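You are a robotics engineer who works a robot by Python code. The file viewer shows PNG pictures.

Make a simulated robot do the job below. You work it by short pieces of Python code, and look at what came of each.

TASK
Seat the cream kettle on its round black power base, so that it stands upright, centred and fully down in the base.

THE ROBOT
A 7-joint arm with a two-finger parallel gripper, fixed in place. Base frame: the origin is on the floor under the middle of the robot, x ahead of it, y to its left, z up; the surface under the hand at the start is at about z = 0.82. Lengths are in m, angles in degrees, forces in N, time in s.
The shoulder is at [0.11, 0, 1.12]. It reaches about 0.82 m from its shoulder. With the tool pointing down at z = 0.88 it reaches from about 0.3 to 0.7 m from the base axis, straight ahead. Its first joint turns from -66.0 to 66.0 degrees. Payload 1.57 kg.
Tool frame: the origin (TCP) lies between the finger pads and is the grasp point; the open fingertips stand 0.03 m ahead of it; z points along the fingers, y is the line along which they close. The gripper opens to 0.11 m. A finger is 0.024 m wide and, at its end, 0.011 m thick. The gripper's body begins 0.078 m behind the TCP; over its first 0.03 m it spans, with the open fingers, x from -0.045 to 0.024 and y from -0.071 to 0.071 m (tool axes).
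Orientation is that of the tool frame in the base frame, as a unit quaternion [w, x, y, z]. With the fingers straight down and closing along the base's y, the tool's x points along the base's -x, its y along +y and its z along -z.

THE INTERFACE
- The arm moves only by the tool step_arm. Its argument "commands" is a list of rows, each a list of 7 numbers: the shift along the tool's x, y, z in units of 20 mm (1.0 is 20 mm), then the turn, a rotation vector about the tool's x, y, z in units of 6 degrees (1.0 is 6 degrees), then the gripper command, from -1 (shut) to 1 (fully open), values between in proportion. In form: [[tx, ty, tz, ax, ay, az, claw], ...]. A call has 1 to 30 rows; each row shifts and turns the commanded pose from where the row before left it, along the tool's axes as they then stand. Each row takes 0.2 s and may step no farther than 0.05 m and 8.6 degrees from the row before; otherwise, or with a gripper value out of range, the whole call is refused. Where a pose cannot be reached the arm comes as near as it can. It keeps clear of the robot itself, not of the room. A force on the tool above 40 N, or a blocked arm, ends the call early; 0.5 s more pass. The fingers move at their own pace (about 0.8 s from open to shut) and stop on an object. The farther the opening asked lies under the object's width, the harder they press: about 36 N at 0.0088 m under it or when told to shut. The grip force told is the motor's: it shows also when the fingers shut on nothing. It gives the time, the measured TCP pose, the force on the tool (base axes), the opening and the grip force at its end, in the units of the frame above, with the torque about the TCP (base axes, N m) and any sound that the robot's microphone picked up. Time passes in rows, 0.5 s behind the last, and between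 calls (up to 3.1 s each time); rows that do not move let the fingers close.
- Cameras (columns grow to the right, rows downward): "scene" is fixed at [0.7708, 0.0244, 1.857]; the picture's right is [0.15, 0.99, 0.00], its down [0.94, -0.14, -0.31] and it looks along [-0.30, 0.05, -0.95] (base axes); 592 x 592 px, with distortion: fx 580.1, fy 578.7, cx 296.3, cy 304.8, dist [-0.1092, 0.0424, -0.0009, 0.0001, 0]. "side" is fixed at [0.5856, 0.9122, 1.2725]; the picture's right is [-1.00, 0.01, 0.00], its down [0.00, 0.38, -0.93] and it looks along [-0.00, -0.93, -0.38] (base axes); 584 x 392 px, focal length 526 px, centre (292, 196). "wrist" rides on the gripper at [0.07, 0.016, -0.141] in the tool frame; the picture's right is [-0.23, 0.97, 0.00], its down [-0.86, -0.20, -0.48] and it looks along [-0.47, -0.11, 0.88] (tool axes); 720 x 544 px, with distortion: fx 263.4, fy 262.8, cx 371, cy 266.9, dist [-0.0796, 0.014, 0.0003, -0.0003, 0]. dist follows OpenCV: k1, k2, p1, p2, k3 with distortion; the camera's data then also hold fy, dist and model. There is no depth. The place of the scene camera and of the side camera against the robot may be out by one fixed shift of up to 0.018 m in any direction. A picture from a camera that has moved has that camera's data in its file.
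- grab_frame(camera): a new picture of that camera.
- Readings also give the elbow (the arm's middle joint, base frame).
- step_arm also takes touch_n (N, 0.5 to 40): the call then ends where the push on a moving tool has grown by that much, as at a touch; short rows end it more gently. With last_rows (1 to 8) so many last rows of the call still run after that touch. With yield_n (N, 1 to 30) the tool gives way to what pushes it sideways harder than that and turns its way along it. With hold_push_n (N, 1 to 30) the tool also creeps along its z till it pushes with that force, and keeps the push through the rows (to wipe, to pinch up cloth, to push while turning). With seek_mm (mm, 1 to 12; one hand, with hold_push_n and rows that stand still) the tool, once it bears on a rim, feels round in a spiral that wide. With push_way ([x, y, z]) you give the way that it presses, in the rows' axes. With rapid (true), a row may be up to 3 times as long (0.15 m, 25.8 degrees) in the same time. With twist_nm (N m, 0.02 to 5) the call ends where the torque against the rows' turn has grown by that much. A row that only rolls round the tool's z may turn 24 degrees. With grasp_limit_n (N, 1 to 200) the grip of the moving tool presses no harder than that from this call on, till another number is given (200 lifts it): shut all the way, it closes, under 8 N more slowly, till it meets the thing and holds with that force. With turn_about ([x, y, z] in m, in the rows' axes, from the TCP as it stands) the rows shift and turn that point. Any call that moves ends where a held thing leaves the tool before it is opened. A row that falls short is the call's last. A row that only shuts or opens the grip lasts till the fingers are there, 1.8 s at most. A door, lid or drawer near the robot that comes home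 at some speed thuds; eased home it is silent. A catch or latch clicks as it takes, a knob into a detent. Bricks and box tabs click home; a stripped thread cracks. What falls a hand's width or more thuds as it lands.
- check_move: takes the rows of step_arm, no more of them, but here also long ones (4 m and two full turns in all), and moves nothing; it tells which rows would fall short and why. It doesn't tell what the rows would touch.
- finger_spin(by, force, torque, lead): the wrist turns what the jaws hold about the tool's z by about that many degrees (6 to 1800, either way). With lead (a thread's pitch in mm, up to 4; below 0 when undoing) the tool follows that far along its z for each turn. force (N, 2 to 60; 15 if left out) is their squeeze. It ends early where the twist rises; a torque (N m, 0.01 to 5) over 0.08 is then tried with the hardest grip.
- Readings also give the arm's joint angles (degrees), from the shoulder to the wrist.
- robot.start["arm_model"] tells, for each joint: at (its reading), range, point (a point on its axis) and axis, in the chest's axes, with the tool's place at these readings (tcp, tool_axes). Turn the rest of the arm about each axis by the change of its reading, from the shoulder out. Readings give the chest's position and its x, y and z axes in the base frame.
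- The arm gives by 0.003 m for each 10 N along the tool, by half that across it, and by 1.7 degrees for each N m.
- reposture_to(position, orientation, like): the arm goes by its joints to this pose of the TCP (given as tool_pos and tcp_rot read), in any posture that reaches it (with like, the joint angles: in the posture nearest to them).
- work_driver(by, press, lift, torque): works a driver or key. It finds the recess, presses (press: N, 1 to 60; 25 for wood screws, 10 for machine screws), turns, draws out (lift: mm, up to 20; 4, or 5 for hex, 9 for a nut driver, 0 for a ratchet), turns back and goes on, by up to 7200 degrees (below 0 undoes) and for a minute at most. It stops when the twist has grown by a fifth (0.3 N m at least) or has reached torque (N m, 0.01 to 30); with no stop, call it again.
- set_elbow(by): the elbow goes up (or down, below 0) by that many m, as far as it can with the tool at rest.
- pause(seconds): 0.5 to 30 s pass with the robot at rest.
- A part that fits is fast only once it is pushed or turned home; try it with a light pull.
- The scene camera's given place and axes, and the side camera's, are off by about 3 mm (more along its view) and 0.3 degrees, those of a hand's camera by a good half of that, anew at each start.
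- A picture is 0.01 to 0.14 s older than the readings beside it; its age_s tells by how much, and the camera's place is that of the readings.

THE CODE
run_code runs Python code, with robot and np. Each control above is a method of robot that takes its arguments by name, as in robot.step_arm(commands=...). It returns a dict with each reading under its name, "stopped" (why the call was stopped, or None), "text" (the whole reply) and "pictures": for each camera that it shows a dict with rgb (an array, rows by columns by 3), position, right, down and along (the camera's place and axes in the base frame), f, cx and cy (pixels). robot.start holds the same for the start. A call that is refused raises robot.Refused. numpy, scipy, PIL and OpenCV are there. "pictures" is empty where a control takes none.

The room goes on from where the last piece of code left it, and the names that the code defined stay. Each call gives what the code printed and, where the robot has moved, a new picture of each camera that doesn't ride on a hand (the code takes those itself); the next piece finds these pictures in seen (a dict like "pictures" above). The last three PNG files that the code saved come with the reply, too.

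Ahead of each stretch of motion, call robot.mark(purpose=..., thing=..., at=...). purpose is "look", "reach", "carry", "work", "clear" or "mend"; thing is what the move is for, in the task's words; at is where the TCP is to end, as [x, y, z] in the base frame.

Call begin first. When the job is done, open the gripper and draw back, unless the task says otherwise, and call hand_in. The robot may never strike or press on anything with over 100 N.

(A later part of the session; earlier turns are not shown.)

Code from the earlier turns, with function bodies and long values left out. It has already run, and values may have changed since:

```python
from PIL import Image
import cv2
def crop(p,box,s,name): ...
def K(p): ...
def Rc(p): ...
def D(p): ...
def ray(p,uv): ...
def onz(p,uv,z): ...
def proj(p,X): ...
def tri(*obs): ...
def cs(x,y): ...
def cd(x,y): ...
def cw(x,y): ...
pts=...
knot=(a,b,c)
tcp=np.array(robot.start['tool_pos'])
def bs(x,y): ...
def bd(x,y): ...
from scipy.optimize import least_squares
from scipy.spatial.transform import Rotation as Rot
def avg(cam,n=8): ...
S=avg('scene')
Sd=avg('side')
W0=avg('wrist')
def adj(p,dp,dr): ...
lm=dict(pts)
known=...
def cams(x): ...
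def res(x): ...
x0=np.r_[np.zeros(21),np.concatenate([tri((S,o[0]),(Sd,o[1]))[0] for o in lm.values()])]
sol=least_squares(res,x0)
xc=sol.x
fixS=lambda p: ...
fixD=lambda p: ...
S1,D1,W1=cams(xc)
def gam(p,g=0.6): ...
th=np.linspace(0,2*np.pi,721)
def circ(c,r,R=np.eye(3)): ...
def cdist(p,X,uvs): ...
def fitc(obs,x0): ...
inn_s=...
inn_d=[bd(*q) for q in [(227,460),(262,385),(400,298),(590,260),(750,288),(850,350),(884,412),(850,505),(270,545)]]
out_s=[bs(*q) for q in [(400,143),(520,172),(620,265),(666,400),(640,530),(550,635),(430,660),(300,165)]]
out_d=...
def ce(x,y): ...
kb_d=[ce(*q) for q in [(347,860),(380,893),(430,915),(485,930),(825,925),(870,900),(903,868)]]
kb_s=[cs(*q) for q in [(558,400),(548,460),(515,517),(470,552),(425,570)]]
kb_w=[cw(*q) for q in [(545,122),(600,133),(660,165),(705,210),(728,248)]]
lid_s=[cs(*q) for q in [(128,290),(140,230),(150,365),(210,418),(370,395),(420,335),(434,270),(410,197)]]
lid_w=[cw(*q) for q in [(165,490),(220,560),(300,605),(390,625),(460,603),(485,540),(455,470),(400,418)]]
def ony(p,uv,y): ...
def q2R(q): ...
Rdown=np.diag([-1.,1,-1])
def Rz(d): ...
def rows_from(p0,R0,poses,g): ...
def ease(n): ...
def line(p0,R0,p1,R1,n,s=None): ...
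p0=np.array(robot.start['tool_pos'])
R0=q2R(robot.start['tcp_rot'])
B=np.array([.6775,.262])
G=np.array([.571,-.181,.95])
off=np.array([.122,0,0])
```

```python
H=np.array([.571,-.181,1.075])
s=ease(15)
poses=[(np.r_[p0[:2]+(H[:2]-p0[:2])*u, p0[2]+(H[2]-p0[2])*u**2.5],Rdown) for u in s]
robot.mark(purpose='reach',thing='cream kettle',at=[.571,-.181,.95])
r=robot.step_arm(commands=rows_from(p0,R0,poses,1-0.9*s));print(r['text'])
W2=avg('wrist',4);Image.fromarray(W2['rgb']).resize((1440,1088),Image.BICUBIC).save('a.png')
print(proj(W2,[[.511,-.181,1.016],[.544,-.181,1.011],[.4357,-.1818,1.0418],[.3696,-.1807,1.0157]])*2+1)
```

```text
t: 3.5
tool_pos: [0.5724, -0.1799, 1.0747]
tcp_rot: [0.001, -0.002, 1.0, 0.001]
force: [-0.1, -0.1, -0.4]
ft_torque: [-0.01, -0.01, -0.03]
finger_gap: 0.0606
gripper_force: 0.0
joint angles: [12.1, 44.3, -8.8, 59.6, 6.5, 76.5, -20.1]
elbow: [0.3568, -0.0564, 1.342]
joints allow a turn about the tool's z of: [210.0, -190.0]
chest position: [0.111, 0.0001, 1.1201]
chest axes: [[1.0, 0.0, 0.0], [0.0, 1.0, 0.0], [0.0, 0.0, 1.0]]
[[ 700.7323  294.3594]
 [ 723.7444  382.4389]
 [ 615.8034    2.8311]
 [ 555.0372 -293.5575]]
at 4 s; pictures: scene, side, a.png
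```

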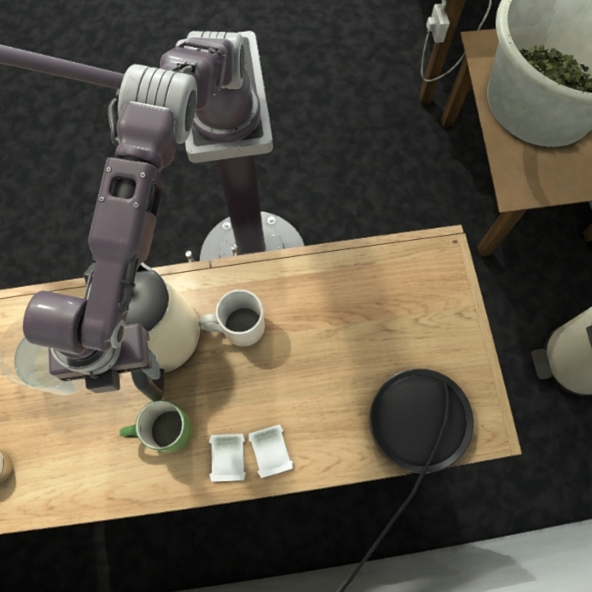

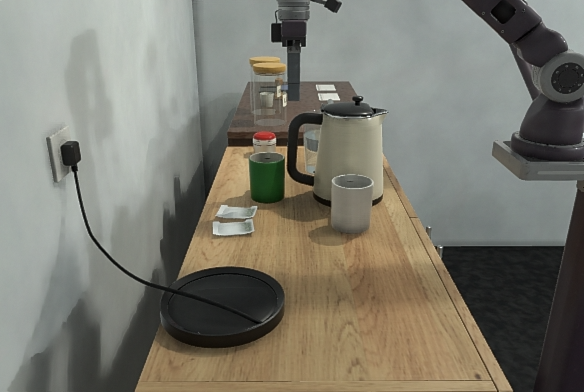

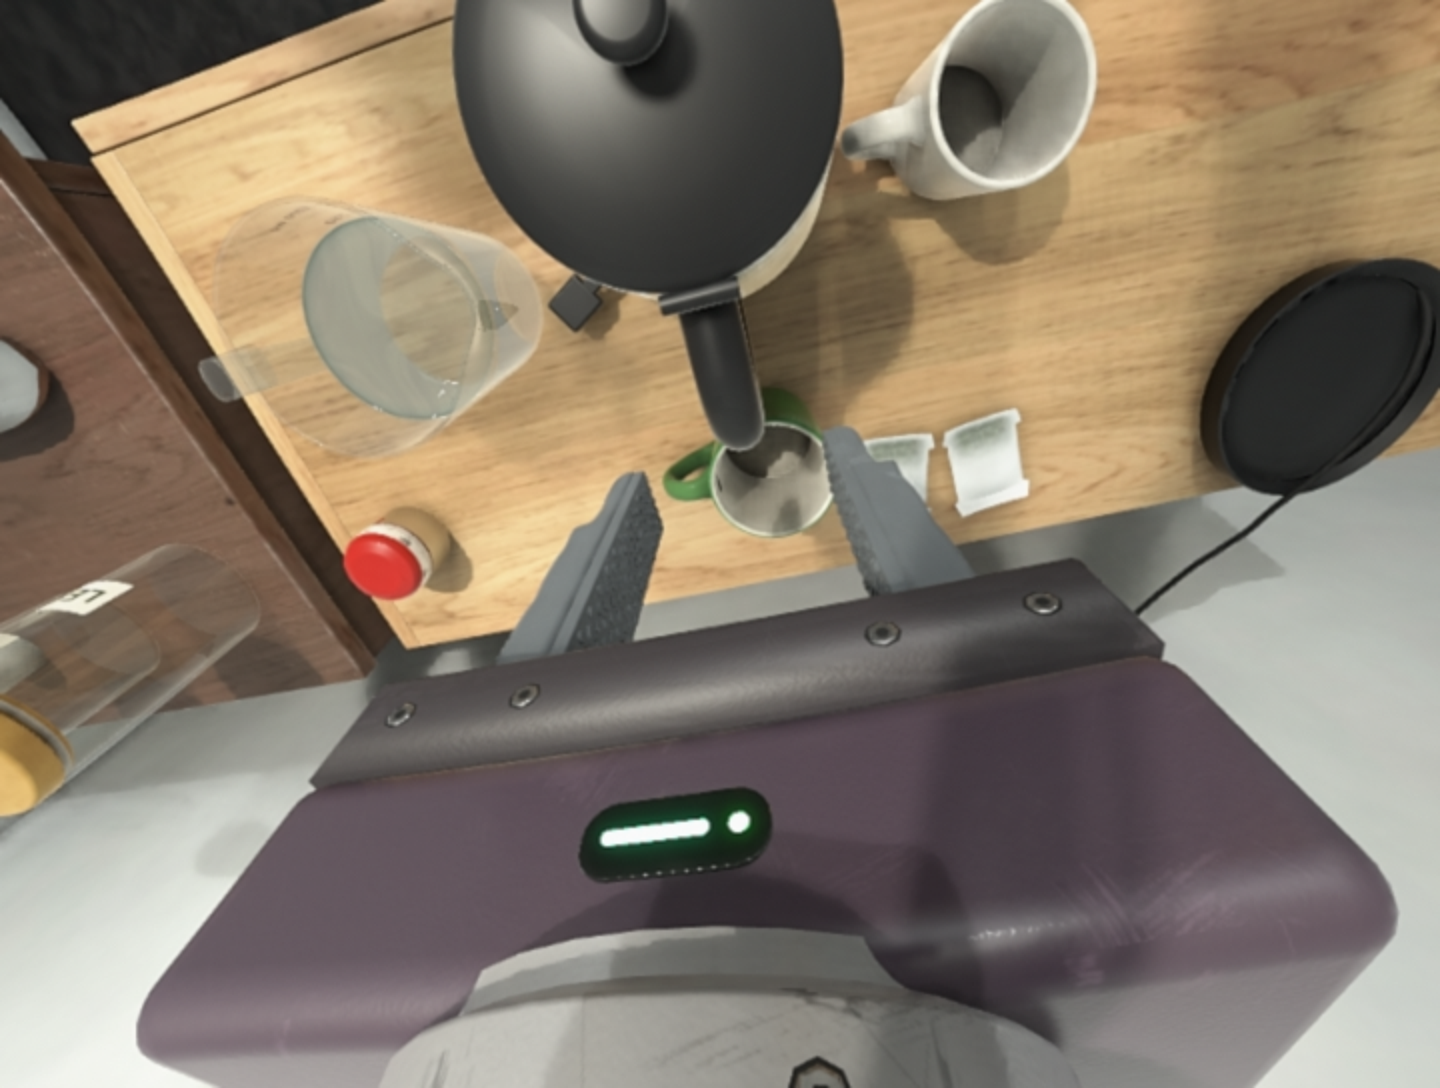

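```python
def pose(r): return np.array(r['tool_pos']),q2R(r['tcp_rot'])
p,R=pose(r)
G=np.array([.571,-.181,.950])
rows=rows_from(p,R,line(p,R,G,Rdown,8),0.1)
r=robot.step_arm(commands=rows+[[0,0,0,0,0,0,-1]]*3);print(r['text'])
W3=avg('wrist',4);Image.fromarray(W3['rgb']).save('a.png')
D3=fixD(avg('side',4));S3=fixS(avg('scene',4));crop(D3,(230,30,410,245),5,'b.png')
rG=r
```

```text
t: 7.0
tool_pos: [0.5688, -0.1833, 0.9511]
tcp_rot: [0.001, 0.002, 1.0, 0.0]
force: [-1.4, 2.3, 1.5]
mean force: [-1.58, 1.47, 1.06]
ft_torque: [-0.11, -0.07, -0.09]
finger_gap: 0.0239
gripper_force: 35.9
joint angles: [11.7, 52.3, -9.1, 73.1, 8.8, 55.1, -22.0]
elbow: [0.3884, -0.0609, 1.3038]
joints allow a turn about the tool's z of: [220.0, -200.0]
chest position: [0.1109, 0.0001, 1.1201]
chest axes: [[1.0, 0.0, 0.0001], [0.0, 1.0, 0.0], [-0.0001, 0.0, 1.0]]
at 9 s; pictures: scene, side, a.png, b.png
```

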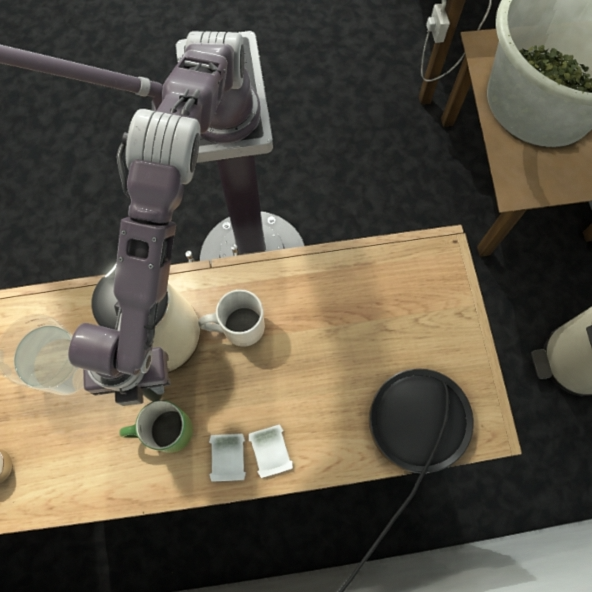

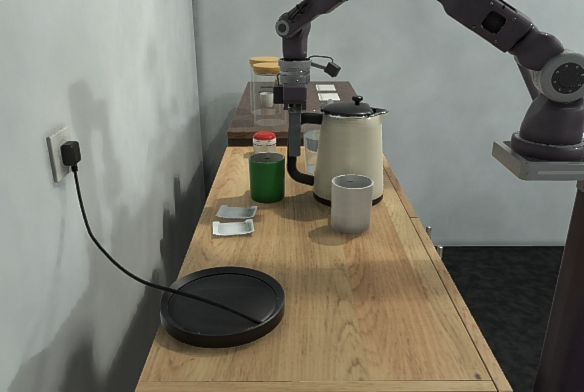

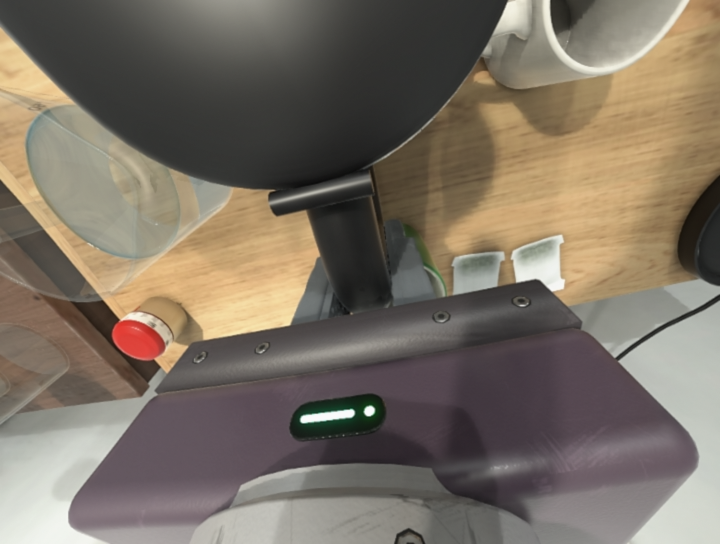

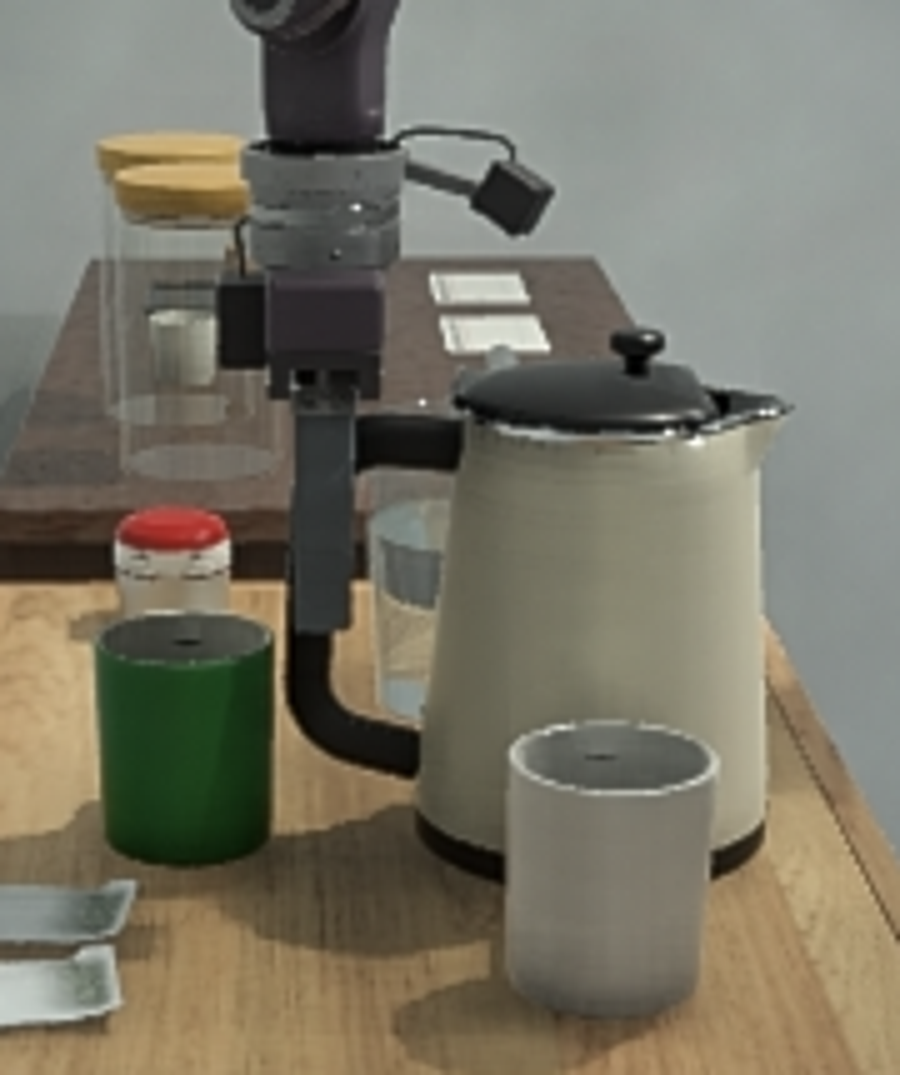

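```python
def w2(x,y): return (x/2-.5,y/2-.5)
print('jug lip',tri((S1,cs(97,545)),(W2,w2(517,310))),tri((S1,cs(97,545)),(W2,w2(517,310)),(D1,cd(506,183))))
for a,b in [((141,551),(551,306)),((172,591),(576,331)),((220,553),(602,302)),((193,513),(578,277))]: print('paddle',tri((S1,cs(*a)),(W2,w2(*b))))
print('white handle',tri((S1,cs(558,368)),(W2,w2(843,143))))
crop(S1,(0,290,140,420),7,'a.png');crop(W2,(90,80,320,240),5,'b.png')
```

```text
jug lip (array([ 0.4989, -0.3137,  0.8522]), [0.0001, 0.0001]) (array([ 0.5194, -0.2624,  0.9923]), [0.0165, 0.0203, 0.0062])
paddle (array([ 0.5021, -0.2958,  0.842 ]), [0.0012, 0.0012])
paddle (array([ 0.5217, -0.2847,  0.8398]), [0.0001, 0.0001])
paddle (array([ 0.5083, -0.2605,  0.8435]), [0.0005, 0.0005])
paddle (array([ 0.4901, -0.2691,  0.8504]), [0.0009, 0.0009])
white handle (array([ 0.4584, -0.0977,  0.8809]), [0.0019, 0.0019])
at 9 s; pictures: a.png, b.png
```

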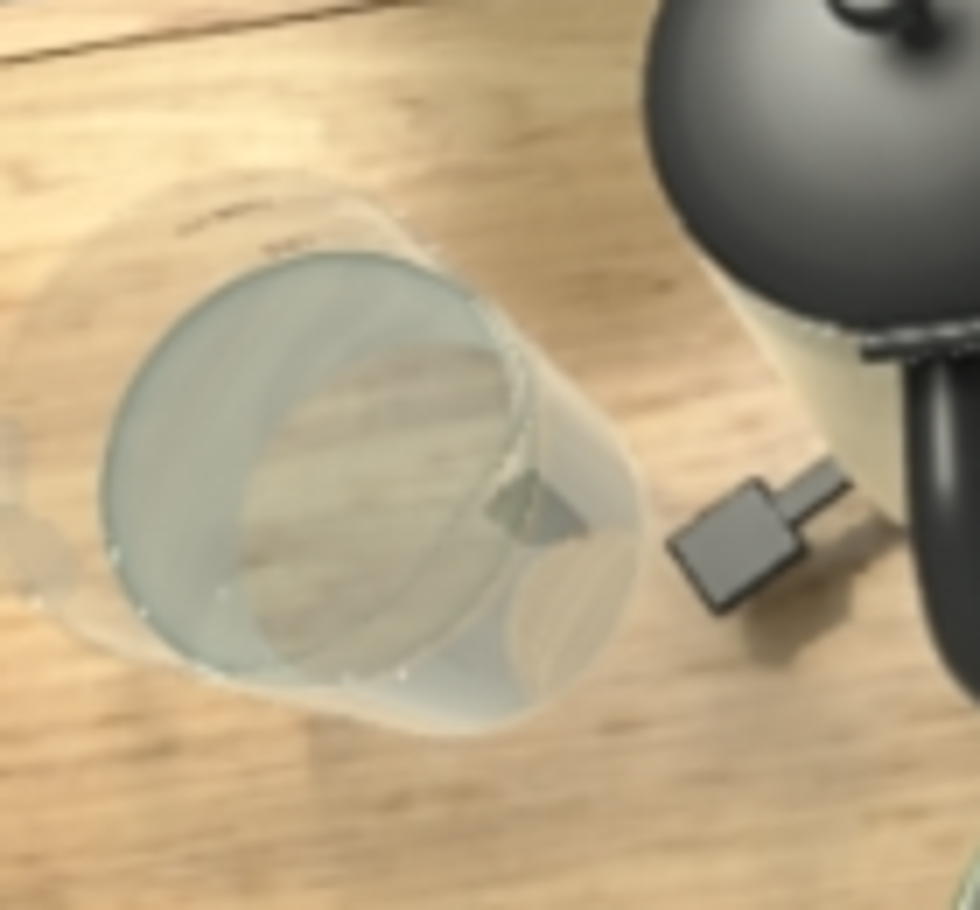

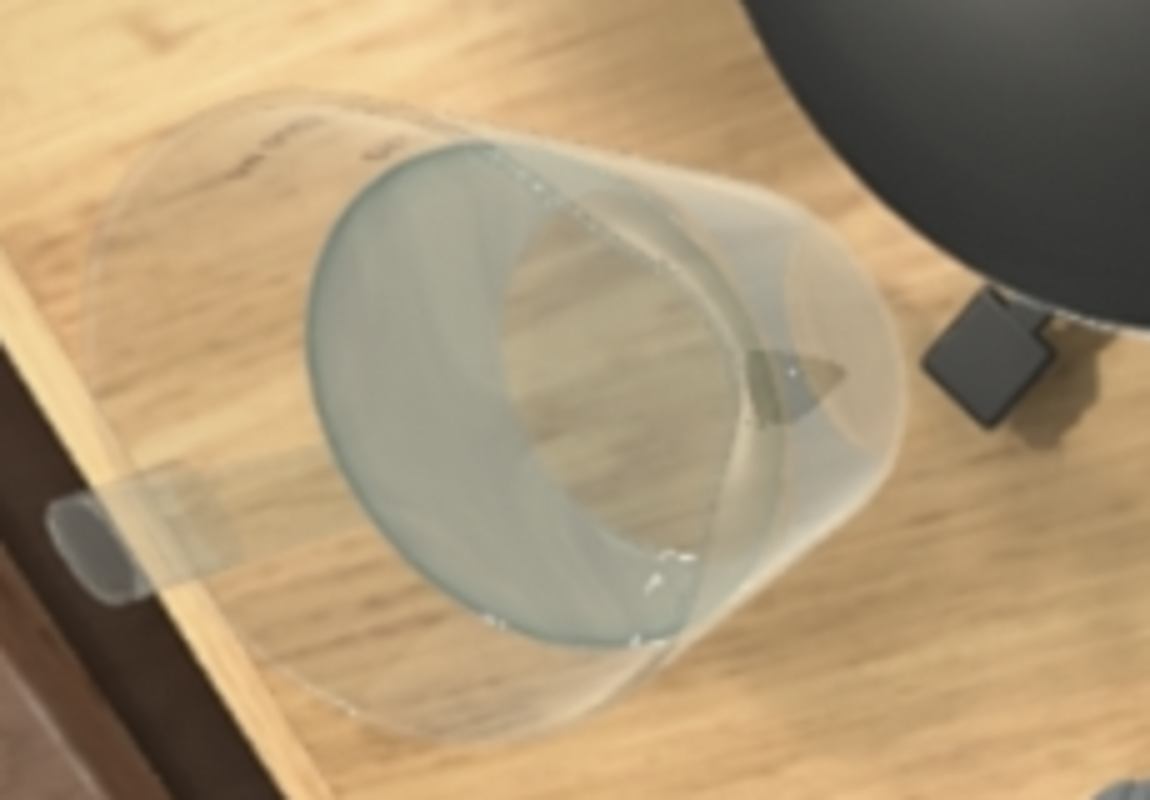

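```python
js=lambda x,y:(x/7-.5,290+y/7-.5); jw=lambda x,y:(90+x/5-.5,80+y/5-.5)
rs=[js(*q) for q in [(250,167),(100,235),(20,320),(40,600),(150,665),(300,688),(440,590),(380,200)]]
rw=[jw(*q) for q in [(300,88),(170,130),(100,230),(88,350),(140,490),(250,640),(350,712),(480,742),(600,710),(680,620),(440,115)]]
f=fitc([(S1,rs),(W2,rw)],[.5,-.35,.96,.06]);print(f)
print('lip',tri((S1,js(527,395)),(W2,jw(745,375))))
for q in [(715,500),(745,420),(745,375),(720,320),(680,275),(540,185)]: print(onz(W2,jw(*q),f[0][2]))
for q in [(440,590),(500,470),(527,395),(510,340),(480,300)]: print(onz(S1,js(*q),f[0][2]))
print('paddle');
for q in [(920,362),(988,430),(1055,355),(988,287)]: print(onz(W2,jw(*q),.843))
```

```text
(array([ 0.4889, -0.3585,  0.9603,  0.0607]), np.float64(3.300296020261246))
lip (array([ 0.4946, -0.287 ,  0.964 ]), [0.0015, 0.0015])
[ 0.5145 -0.3028  0.9603]
[ 0.5024 -0.2906  0.9603]
[ 0.4951 -0.2872  0.9603]
[ 0.4851 -0.2876  0.9603]
[ 0.4762 -0.2915  0.9603]
[ 0.4559 -0.3096  0.9603]
[ 0.5356 -0.3116  0.9603]
[ 0.5096 -0.2967  0.9603]
[ 0.4927 -0.2897  0.9603]
[ 0.479  -0.2932  0.9603]
[ 0.4684 -0.3     0.9603]
paddle
[ 0.501  -0.2959  0.843 ]
[ 0.522  -0.2843  0.843 ]
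[ 0.5082 -0.2601  0.843 ]
[ 0.4881 -0.2716  0.843 ]
at 9 s; pictures: none, as the robot has not moved
```

```python
pc=H+(G-p); Rcmd=Rdown@R.T@Rdown   # commanded pose, tracked
pG,RG=pose(rG)
KC=np.array([.449,-.1822,.820]); kT=RG.T@(KC-pG); print(kT)
def go(poses,g,extra=0,**kw):
    global pc,Rcmd
    rows=rows_from(pc,Rcmd,poses,g); rows+=[[0,0,0,0,0,0,rows[-1][6]]]*extra
    r=robot.step_arm(commands=rows,**kw); pc,Rcmd=np.array(poses[-1][0]),poses[-1][1]; print(r['stopped'],r['text']); return r
robot.mark(purpose='carry',thing='cream kettle',at=[.559,.283,.965])
r=go(line(pc,Rcmd,pc+[-.002,-.001,.04],Rcmd,6),-1)
W4=avg('wrist',4);Image.fromarray(W4['rgb']).save('a.png')
D4=fixD(avg('side',4));S4=fixS(avg('scene',4));crop(D4,(230,30,410,245),5,'b.png')
```

```text
[0.1201 0.0006 0.1309]
None t: 11.3
tool_pos: [0.5691, -0.1822, 0.9895]
tcp_rot: [0.006, 0.002, 1.0, 0.0]
force: [-3.6, -0.4, -10.7]
ft_torque: [0.04, -0.39, 0.0]
finger_gap: 0.0239
gripper_force: 35.8
joint angles: [11.9, 48.3, -9.1, 71.6, 8.0, 60.2, -21.7]
elbow: [0.3709, -0.0592, 1.3256]
joints allow a turn about the tool's z of: [220.0, -200.0]
chest position: [0.1111, -0.0, 1.1201]
chest axes: [[1.0, 0.0, -0.0001], [0.0, 1.0, 0.0001], [0.0001, -0.0001, 1.0]]
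at 13 s; pictures: scene, side, a.png, b.png
```

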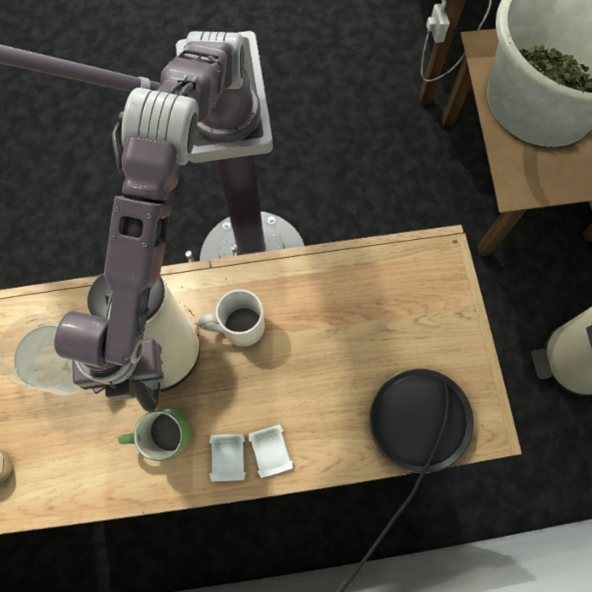

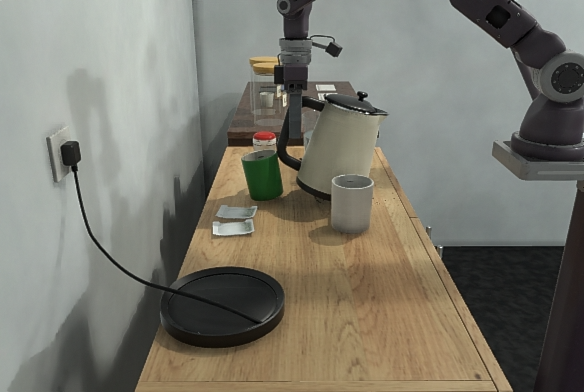

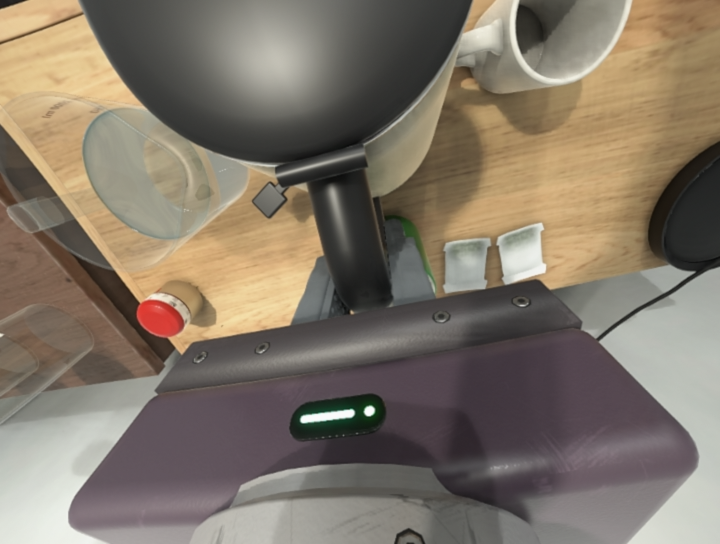

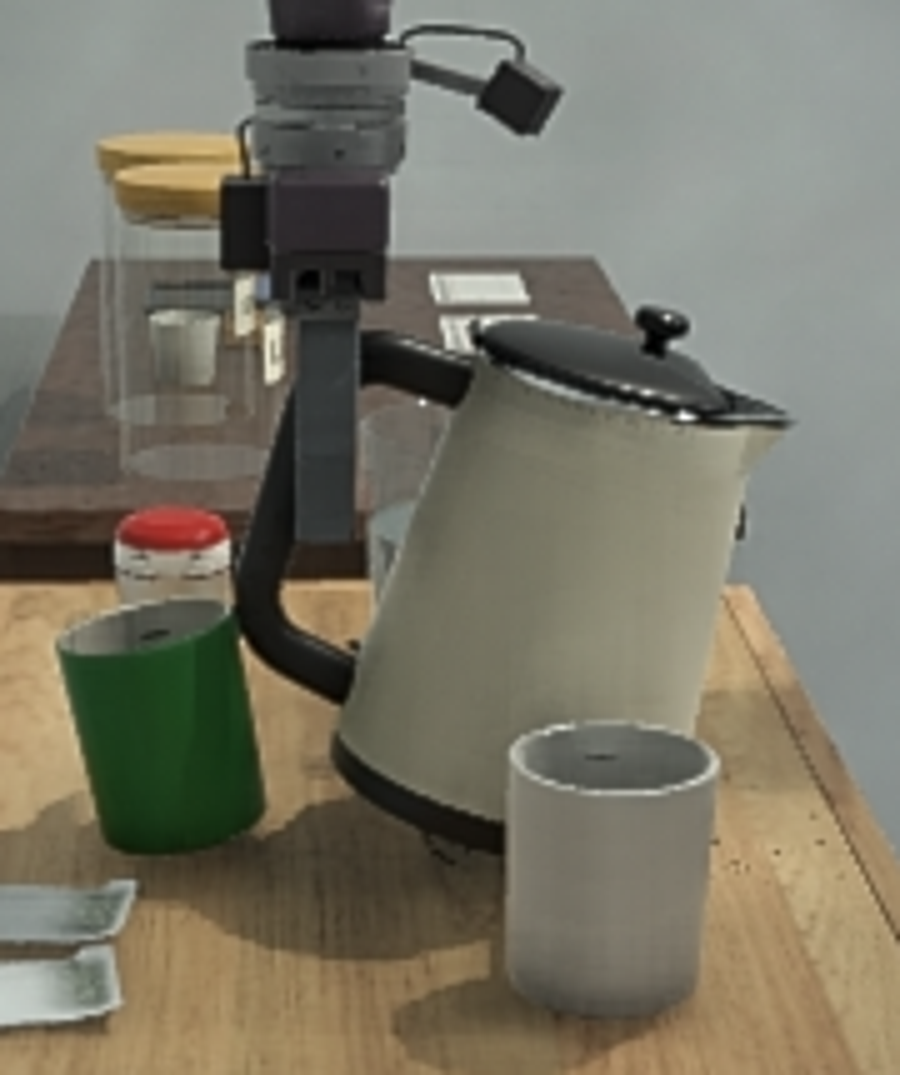

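```python
crop(D4,(290,120,410,230),9,'a.png');crop(S4,(60,230,290,480),4,'b.png')
for nm,a,b in [('spout',(793,408),(795,422)),('hinge',(457,402),(477,328)),('knob',(637,338),(662,320)),('foot rear',(416,815),(337,735)),('handle low',(418,775),(345,703))]:
    f=lambda q:(230+q[0]/5-.5,30+q[1]/5-.5)
    print(nm,ony(D3,f(a),-.182),ony(D4,f(b),-.182))
```

```text
spout [ 0.3693 -0.182   1.0132] [ 0.368  -0.182   1.0072]
hinge [ 0.5118 -0.182   1.016 ] [ 0.5041 -0.182   1.0473]
knob [ 0.4369 -0.182   1.0431] [ 0.4267 -0.182   1.0506]
foot rear [ 0.5265 -0.182   0.8277] [ 0.5622 -0.182   0.8661]
handle low [ 0.5259 -0.182   0.847 ] [ 0.5587 -0.182   0.8812]
at 13 s; pictures: a.png, b.png
```

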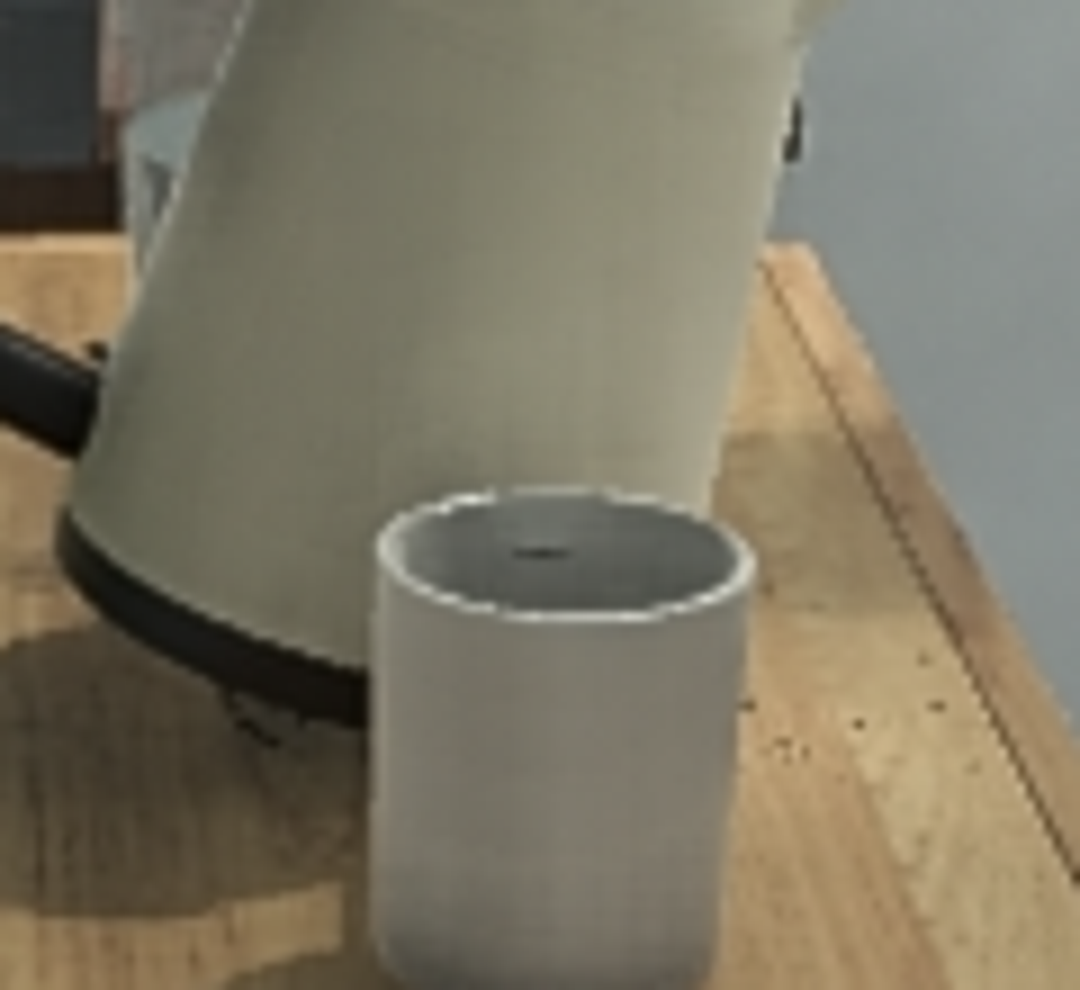

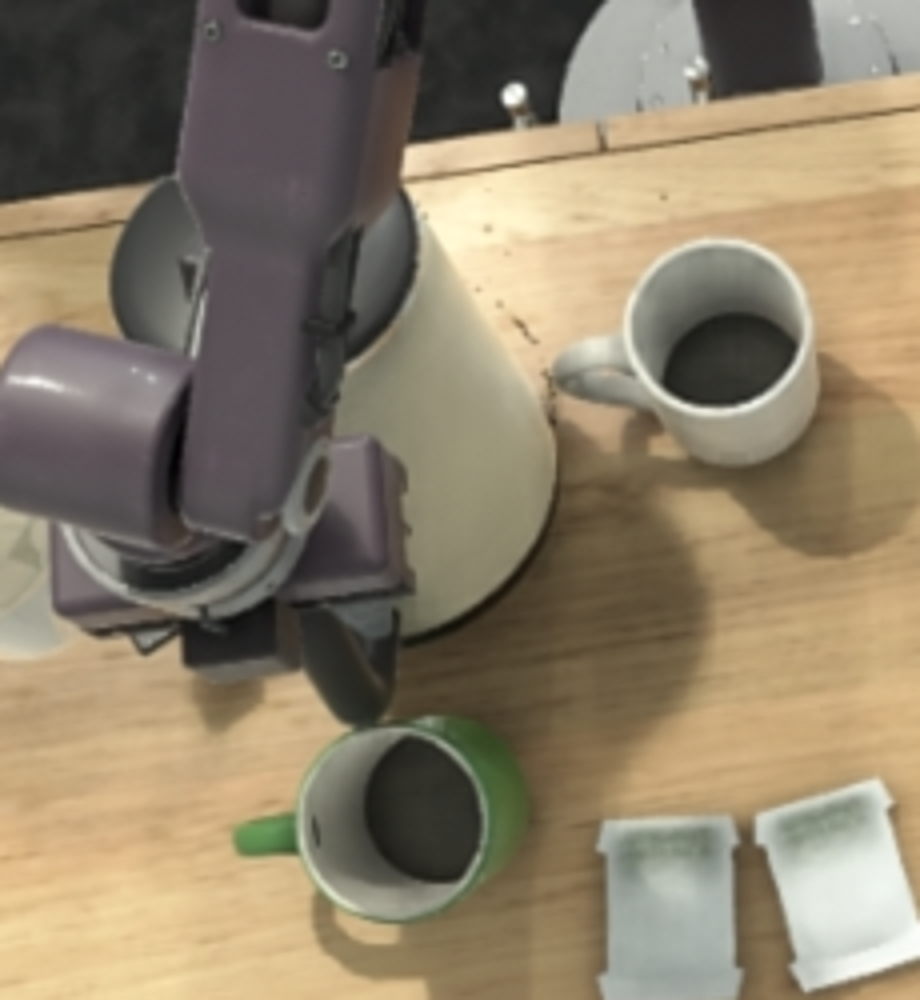

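```python
r4=robot.pause(seconds=1.0);print(r4['text'])
crop(W3,(240,130,440,330),5,'a.png');crop(W4,(240,130,440,330),5,'b.png')
a=np.hstack([D3['rgb'][70:215,235:395],D4['rgb'][70:215,235:395]]);a=(255*(a/255.)**.6).astype(np.uint8);crop(a,(0,0,320,145),6,'c.png')
```

```text
t: 13.8
tool_pos: [0.5692, -0.1823, 0.9896]
tcp_rot: [0.005, 0.002, 1.0, 0.0]
force: [-2.0, 0.2, -10.4]
mean force: [-2.35, -0.05, -10.65]
ft_torque: [0.02, -0.39, -0.02]
finger_gap: 0.0239
gripper_force: 36.0
joint angles: [11.9, 48.4, -9.0, 71.4, 8.0, 60.3, -21.7]
elbow: [0.3709, -0.0592, 1.3256]
chest position: [0.1111, 0.0001, 1.1201]
chest axes: [[1.0, 0.0, -0.0001], [0.0, 1.0, 0.0], [0.0001, 0.0, 1.0]]
at 14 s; pictures: scene, side, a.png, b.png, c.png
```

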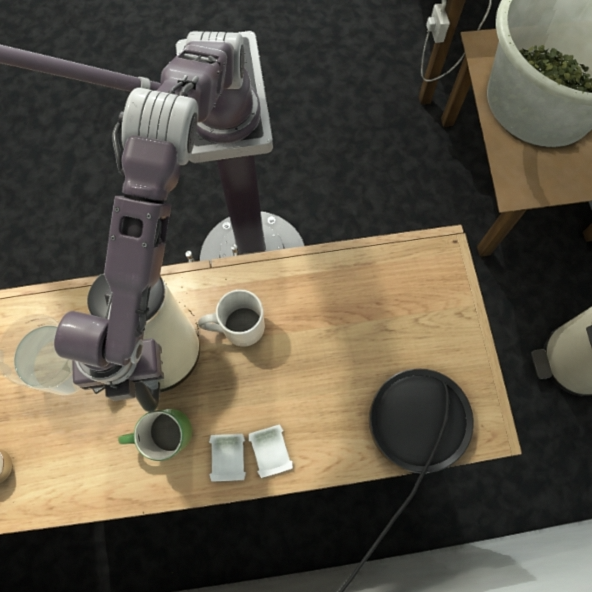

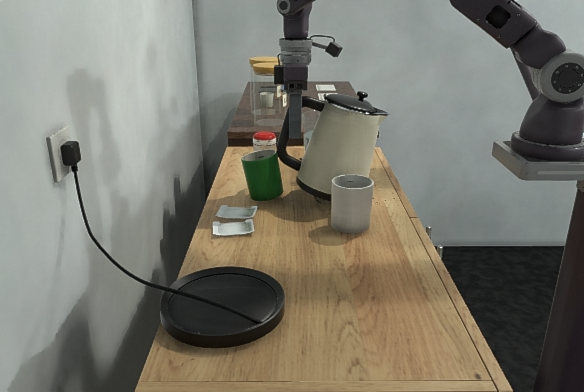

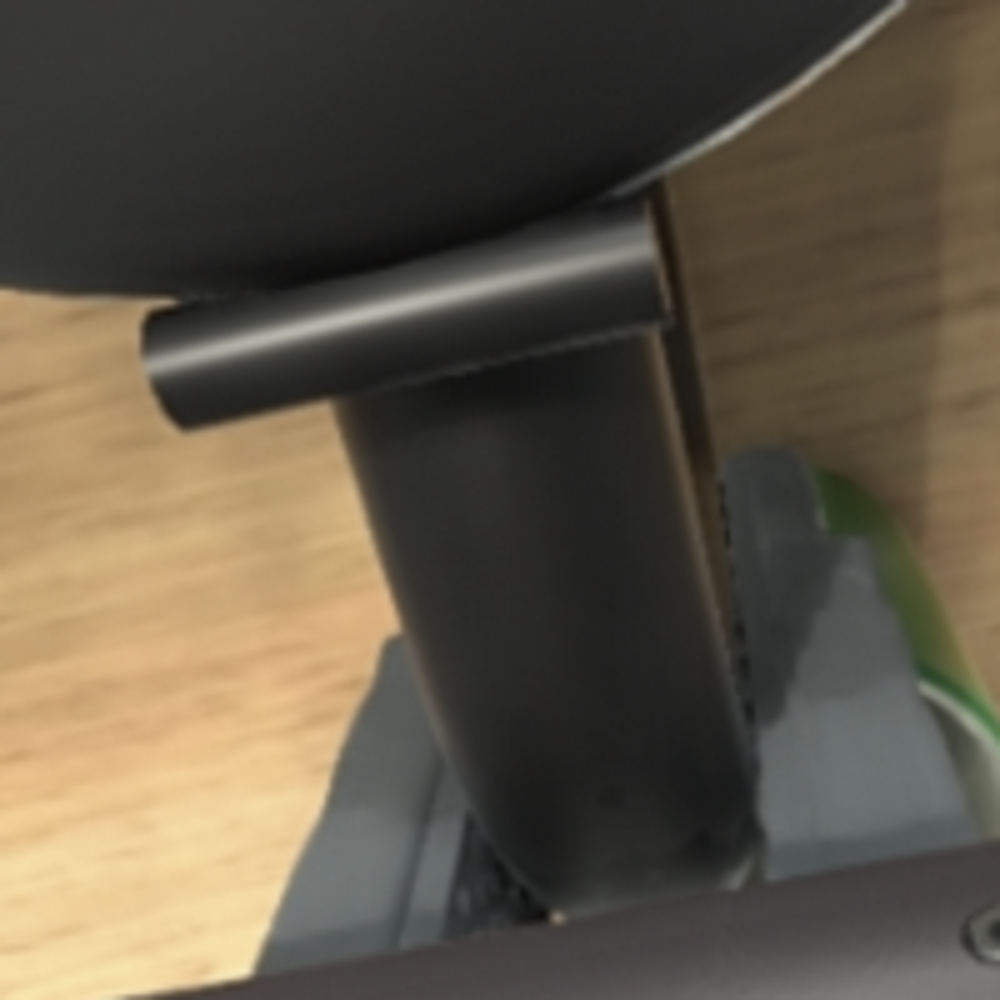

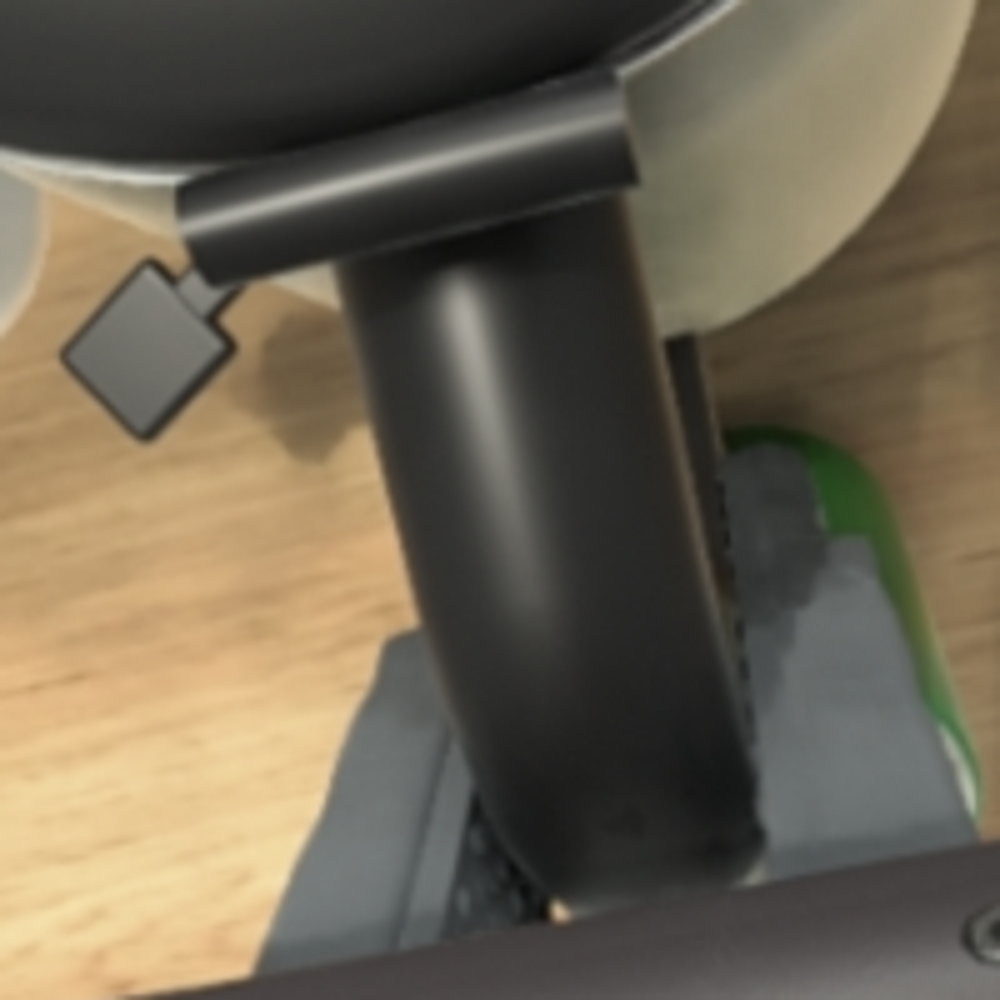

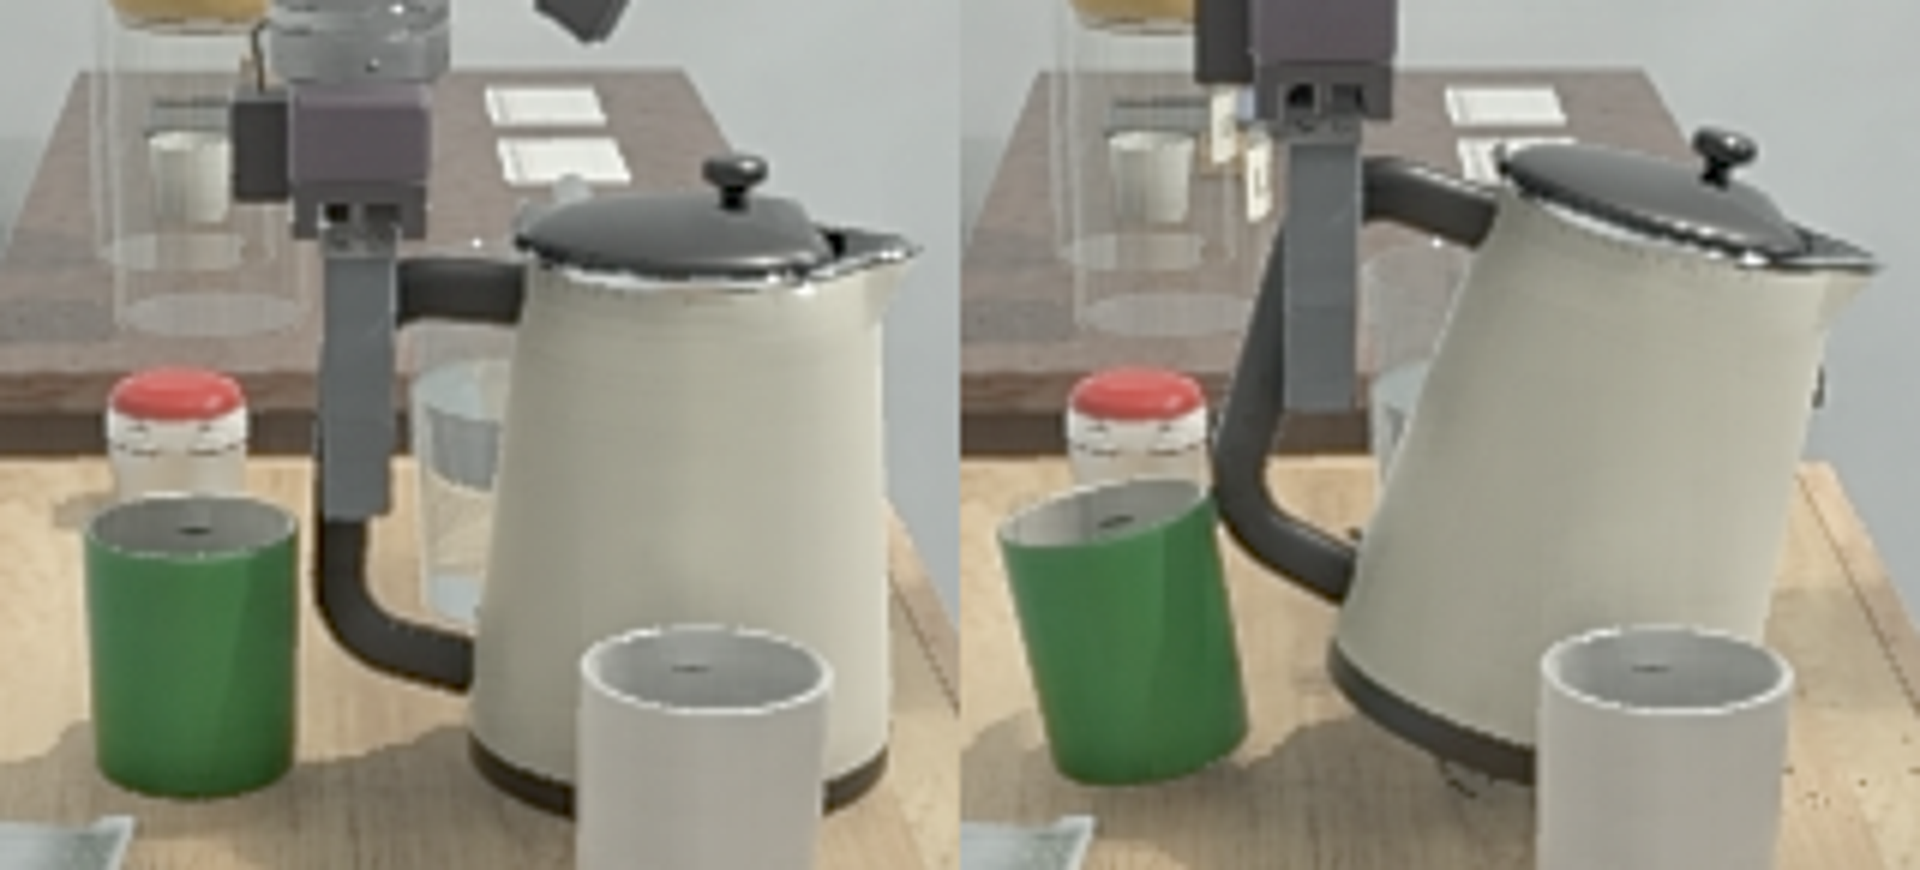

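```python
def hinge_tool(Wp,r,L,Rr,length=0.029):
    p,R=pose(r);f=lambda q:(240+q[0]/5-.5,130+q[1]/5-.5)
    o,d1=ray(Wp,f(L));_,d2=ray(Wp,f(Rr));o=R.T@(o-p);d1=R.T@d1;d2=R.T@d2
    d1/=d1[2];d2/=d2[2];t=length/(d2[1]-d1[1]);return o+d1*t,o+d2*t
h3=hinge_tool(W3,rG,(165,377),(661,261));h4=hinge_tool(W4,r,(197,236),(628,126));print(h3,h4)
m3=np.mean(h3,0)[[0,2]];m4=np.mean(h4,0)[[0,2]]
for deg in(12,13,14,15):
    a=np.radians(deg);M=np.array([[np.cos(a),-np.sin(a)],[np.sin(a),np.cos(a)]]);print(deg,np.linalg.solve(np.eye(2)-M,m4-M@m3))
g=lambda q:(235+(q[0]%960)/6-.5,70+q[1]/6-.5)
A=np.array([ony(D3,g(q),-.182) for q in [(920,250),(735,170),(520,238),(523,323),(472,692),(470,735)]])
Bq=np.array([ony(D4,g(q),-.182) for q in [(1882,267),(1725,146),(1502,152),(1482,247),(1341,603),(1333,645)]])
print(np.c_[A[:,[0,2]],Bq[:,[0,2]]])
za=A[:,0]+1j*A[:,2];zb=Bq[:,0]+1j*Bq[:,2];w_=np.sum((zb-zb.mean())*np.conj(za-za.mean()));w_/=abs(w_);T=lambda z:w_*(z-za.mean())+zb.mean()
print(np.degrees(np.angle(w_)),np.abs(T(za)-zb),'front',T(.372+.82j),'centre',T(.449+.82j),'pinch',T(.56+.99j))
```

```text
(array([ 0.0556, -0.0142, -0.0689]), array([ 0.0552,  0.0148, -0.0689])) (array([ 0.0632, -0.0173, -0.0547]), array([ 0.0632,  0.0117, -0.0547]))
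12 [-0.0081 -0.0246]
13 [-0.0029 -0.0275]
14 [ 0.0016 -0.03  ]
15 [ 0.0055 -0.0321]
[[0.3699 1.0131 0.3687 1.007 ]
 [0.4366 1.0415 0.4265 1.0499]
 [0.5113 1.0175 0.5042 1.0479]
 [0.5096 0.9869 0.5105 1.0143]
 [0.5257 0.8462 0.5598 0.8814]
 [0.5262 0.8289 0.5627 0.8649]]
13.667666696115816 [0.0006 0.0008 0.0028 0.0007 0.0009 0.0011] front (0.4159917250173964+0.8202347106195194j) centre (0.4908112866350986+0.8384290283955412j) pinch (0.5584987842668029+1.0298432459039544j)
at 14 s; pictures: none, as the robot has not moved
```

```python
def Ry(d): return Rot.from_euler('y',d,degrees=True).as_matrix()
E=np.array([.416,0,.820])
poses=[]
for u in np.arange(1,13)/12:
    Rr=Ry(13.7*u); poses.append((E+[-.047*u,0,0]+Rr@(pc-E),Rr@Rcmd))
print(poses[0][0],poses[5][0],poses[-1])
robot.mark(purpose='mend',thing='cream kettle',at=[float(v) for v in poses[-1][0]])
r=go(poses,-1,extra=2,touch_n=32)
W5=avg('wrist',4);Image.fromarray(W5['rgb']).save('a.png')
D5=fixD(avg('side',4));S5=fixS(avg('scene',4));crop(D5,(230,30,410,245),5,'b.png');crop(S5,(60,230,290,480),4,'c.png')
```

```text
[ 0.567  -0.1831  0.9872] [ 0.5633 -0.1831  0.971 ] (array([ 0.5566, -0.1831,  0.9496]), array([[-0.9711,  0.0034, -0.2388],
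       [ 0.004 ,  1.    , -0.002 ],
       [ 0.2388, -0.0029, -0.9711]]))
None t: 17.1
tool_pos: [0.5581, -0.1821, 0.9533]
tcp_rot: [-0.123, -0.001, 0.992, -0.001]
force: [4.6, -0.7, -1.4]
mean force: [4.37, -0.5, -1.54]
ft_torque: [-0.13, 0.22, 0.05]
finger_gap: 0.0239
gripper_force: 36.5
joint angles: [11.8, 60.8, -7.8, 55.2, 2.8, 77.8, -17.4]
elbow: [0.4075, -0.0648, 1.2593]
joints allow a turn about the tool's z of: [210.0, -190.0]
chest position: [0.1111, 0.0001, 1.1201]
chest axes: [[1.0, 0.0, -0.0001], [0.0, 1.0, 0.0], [0.0001, 0.0, 1.0]]
at 19 s; pictures: scene, side, a.png, b.png, c.png
```

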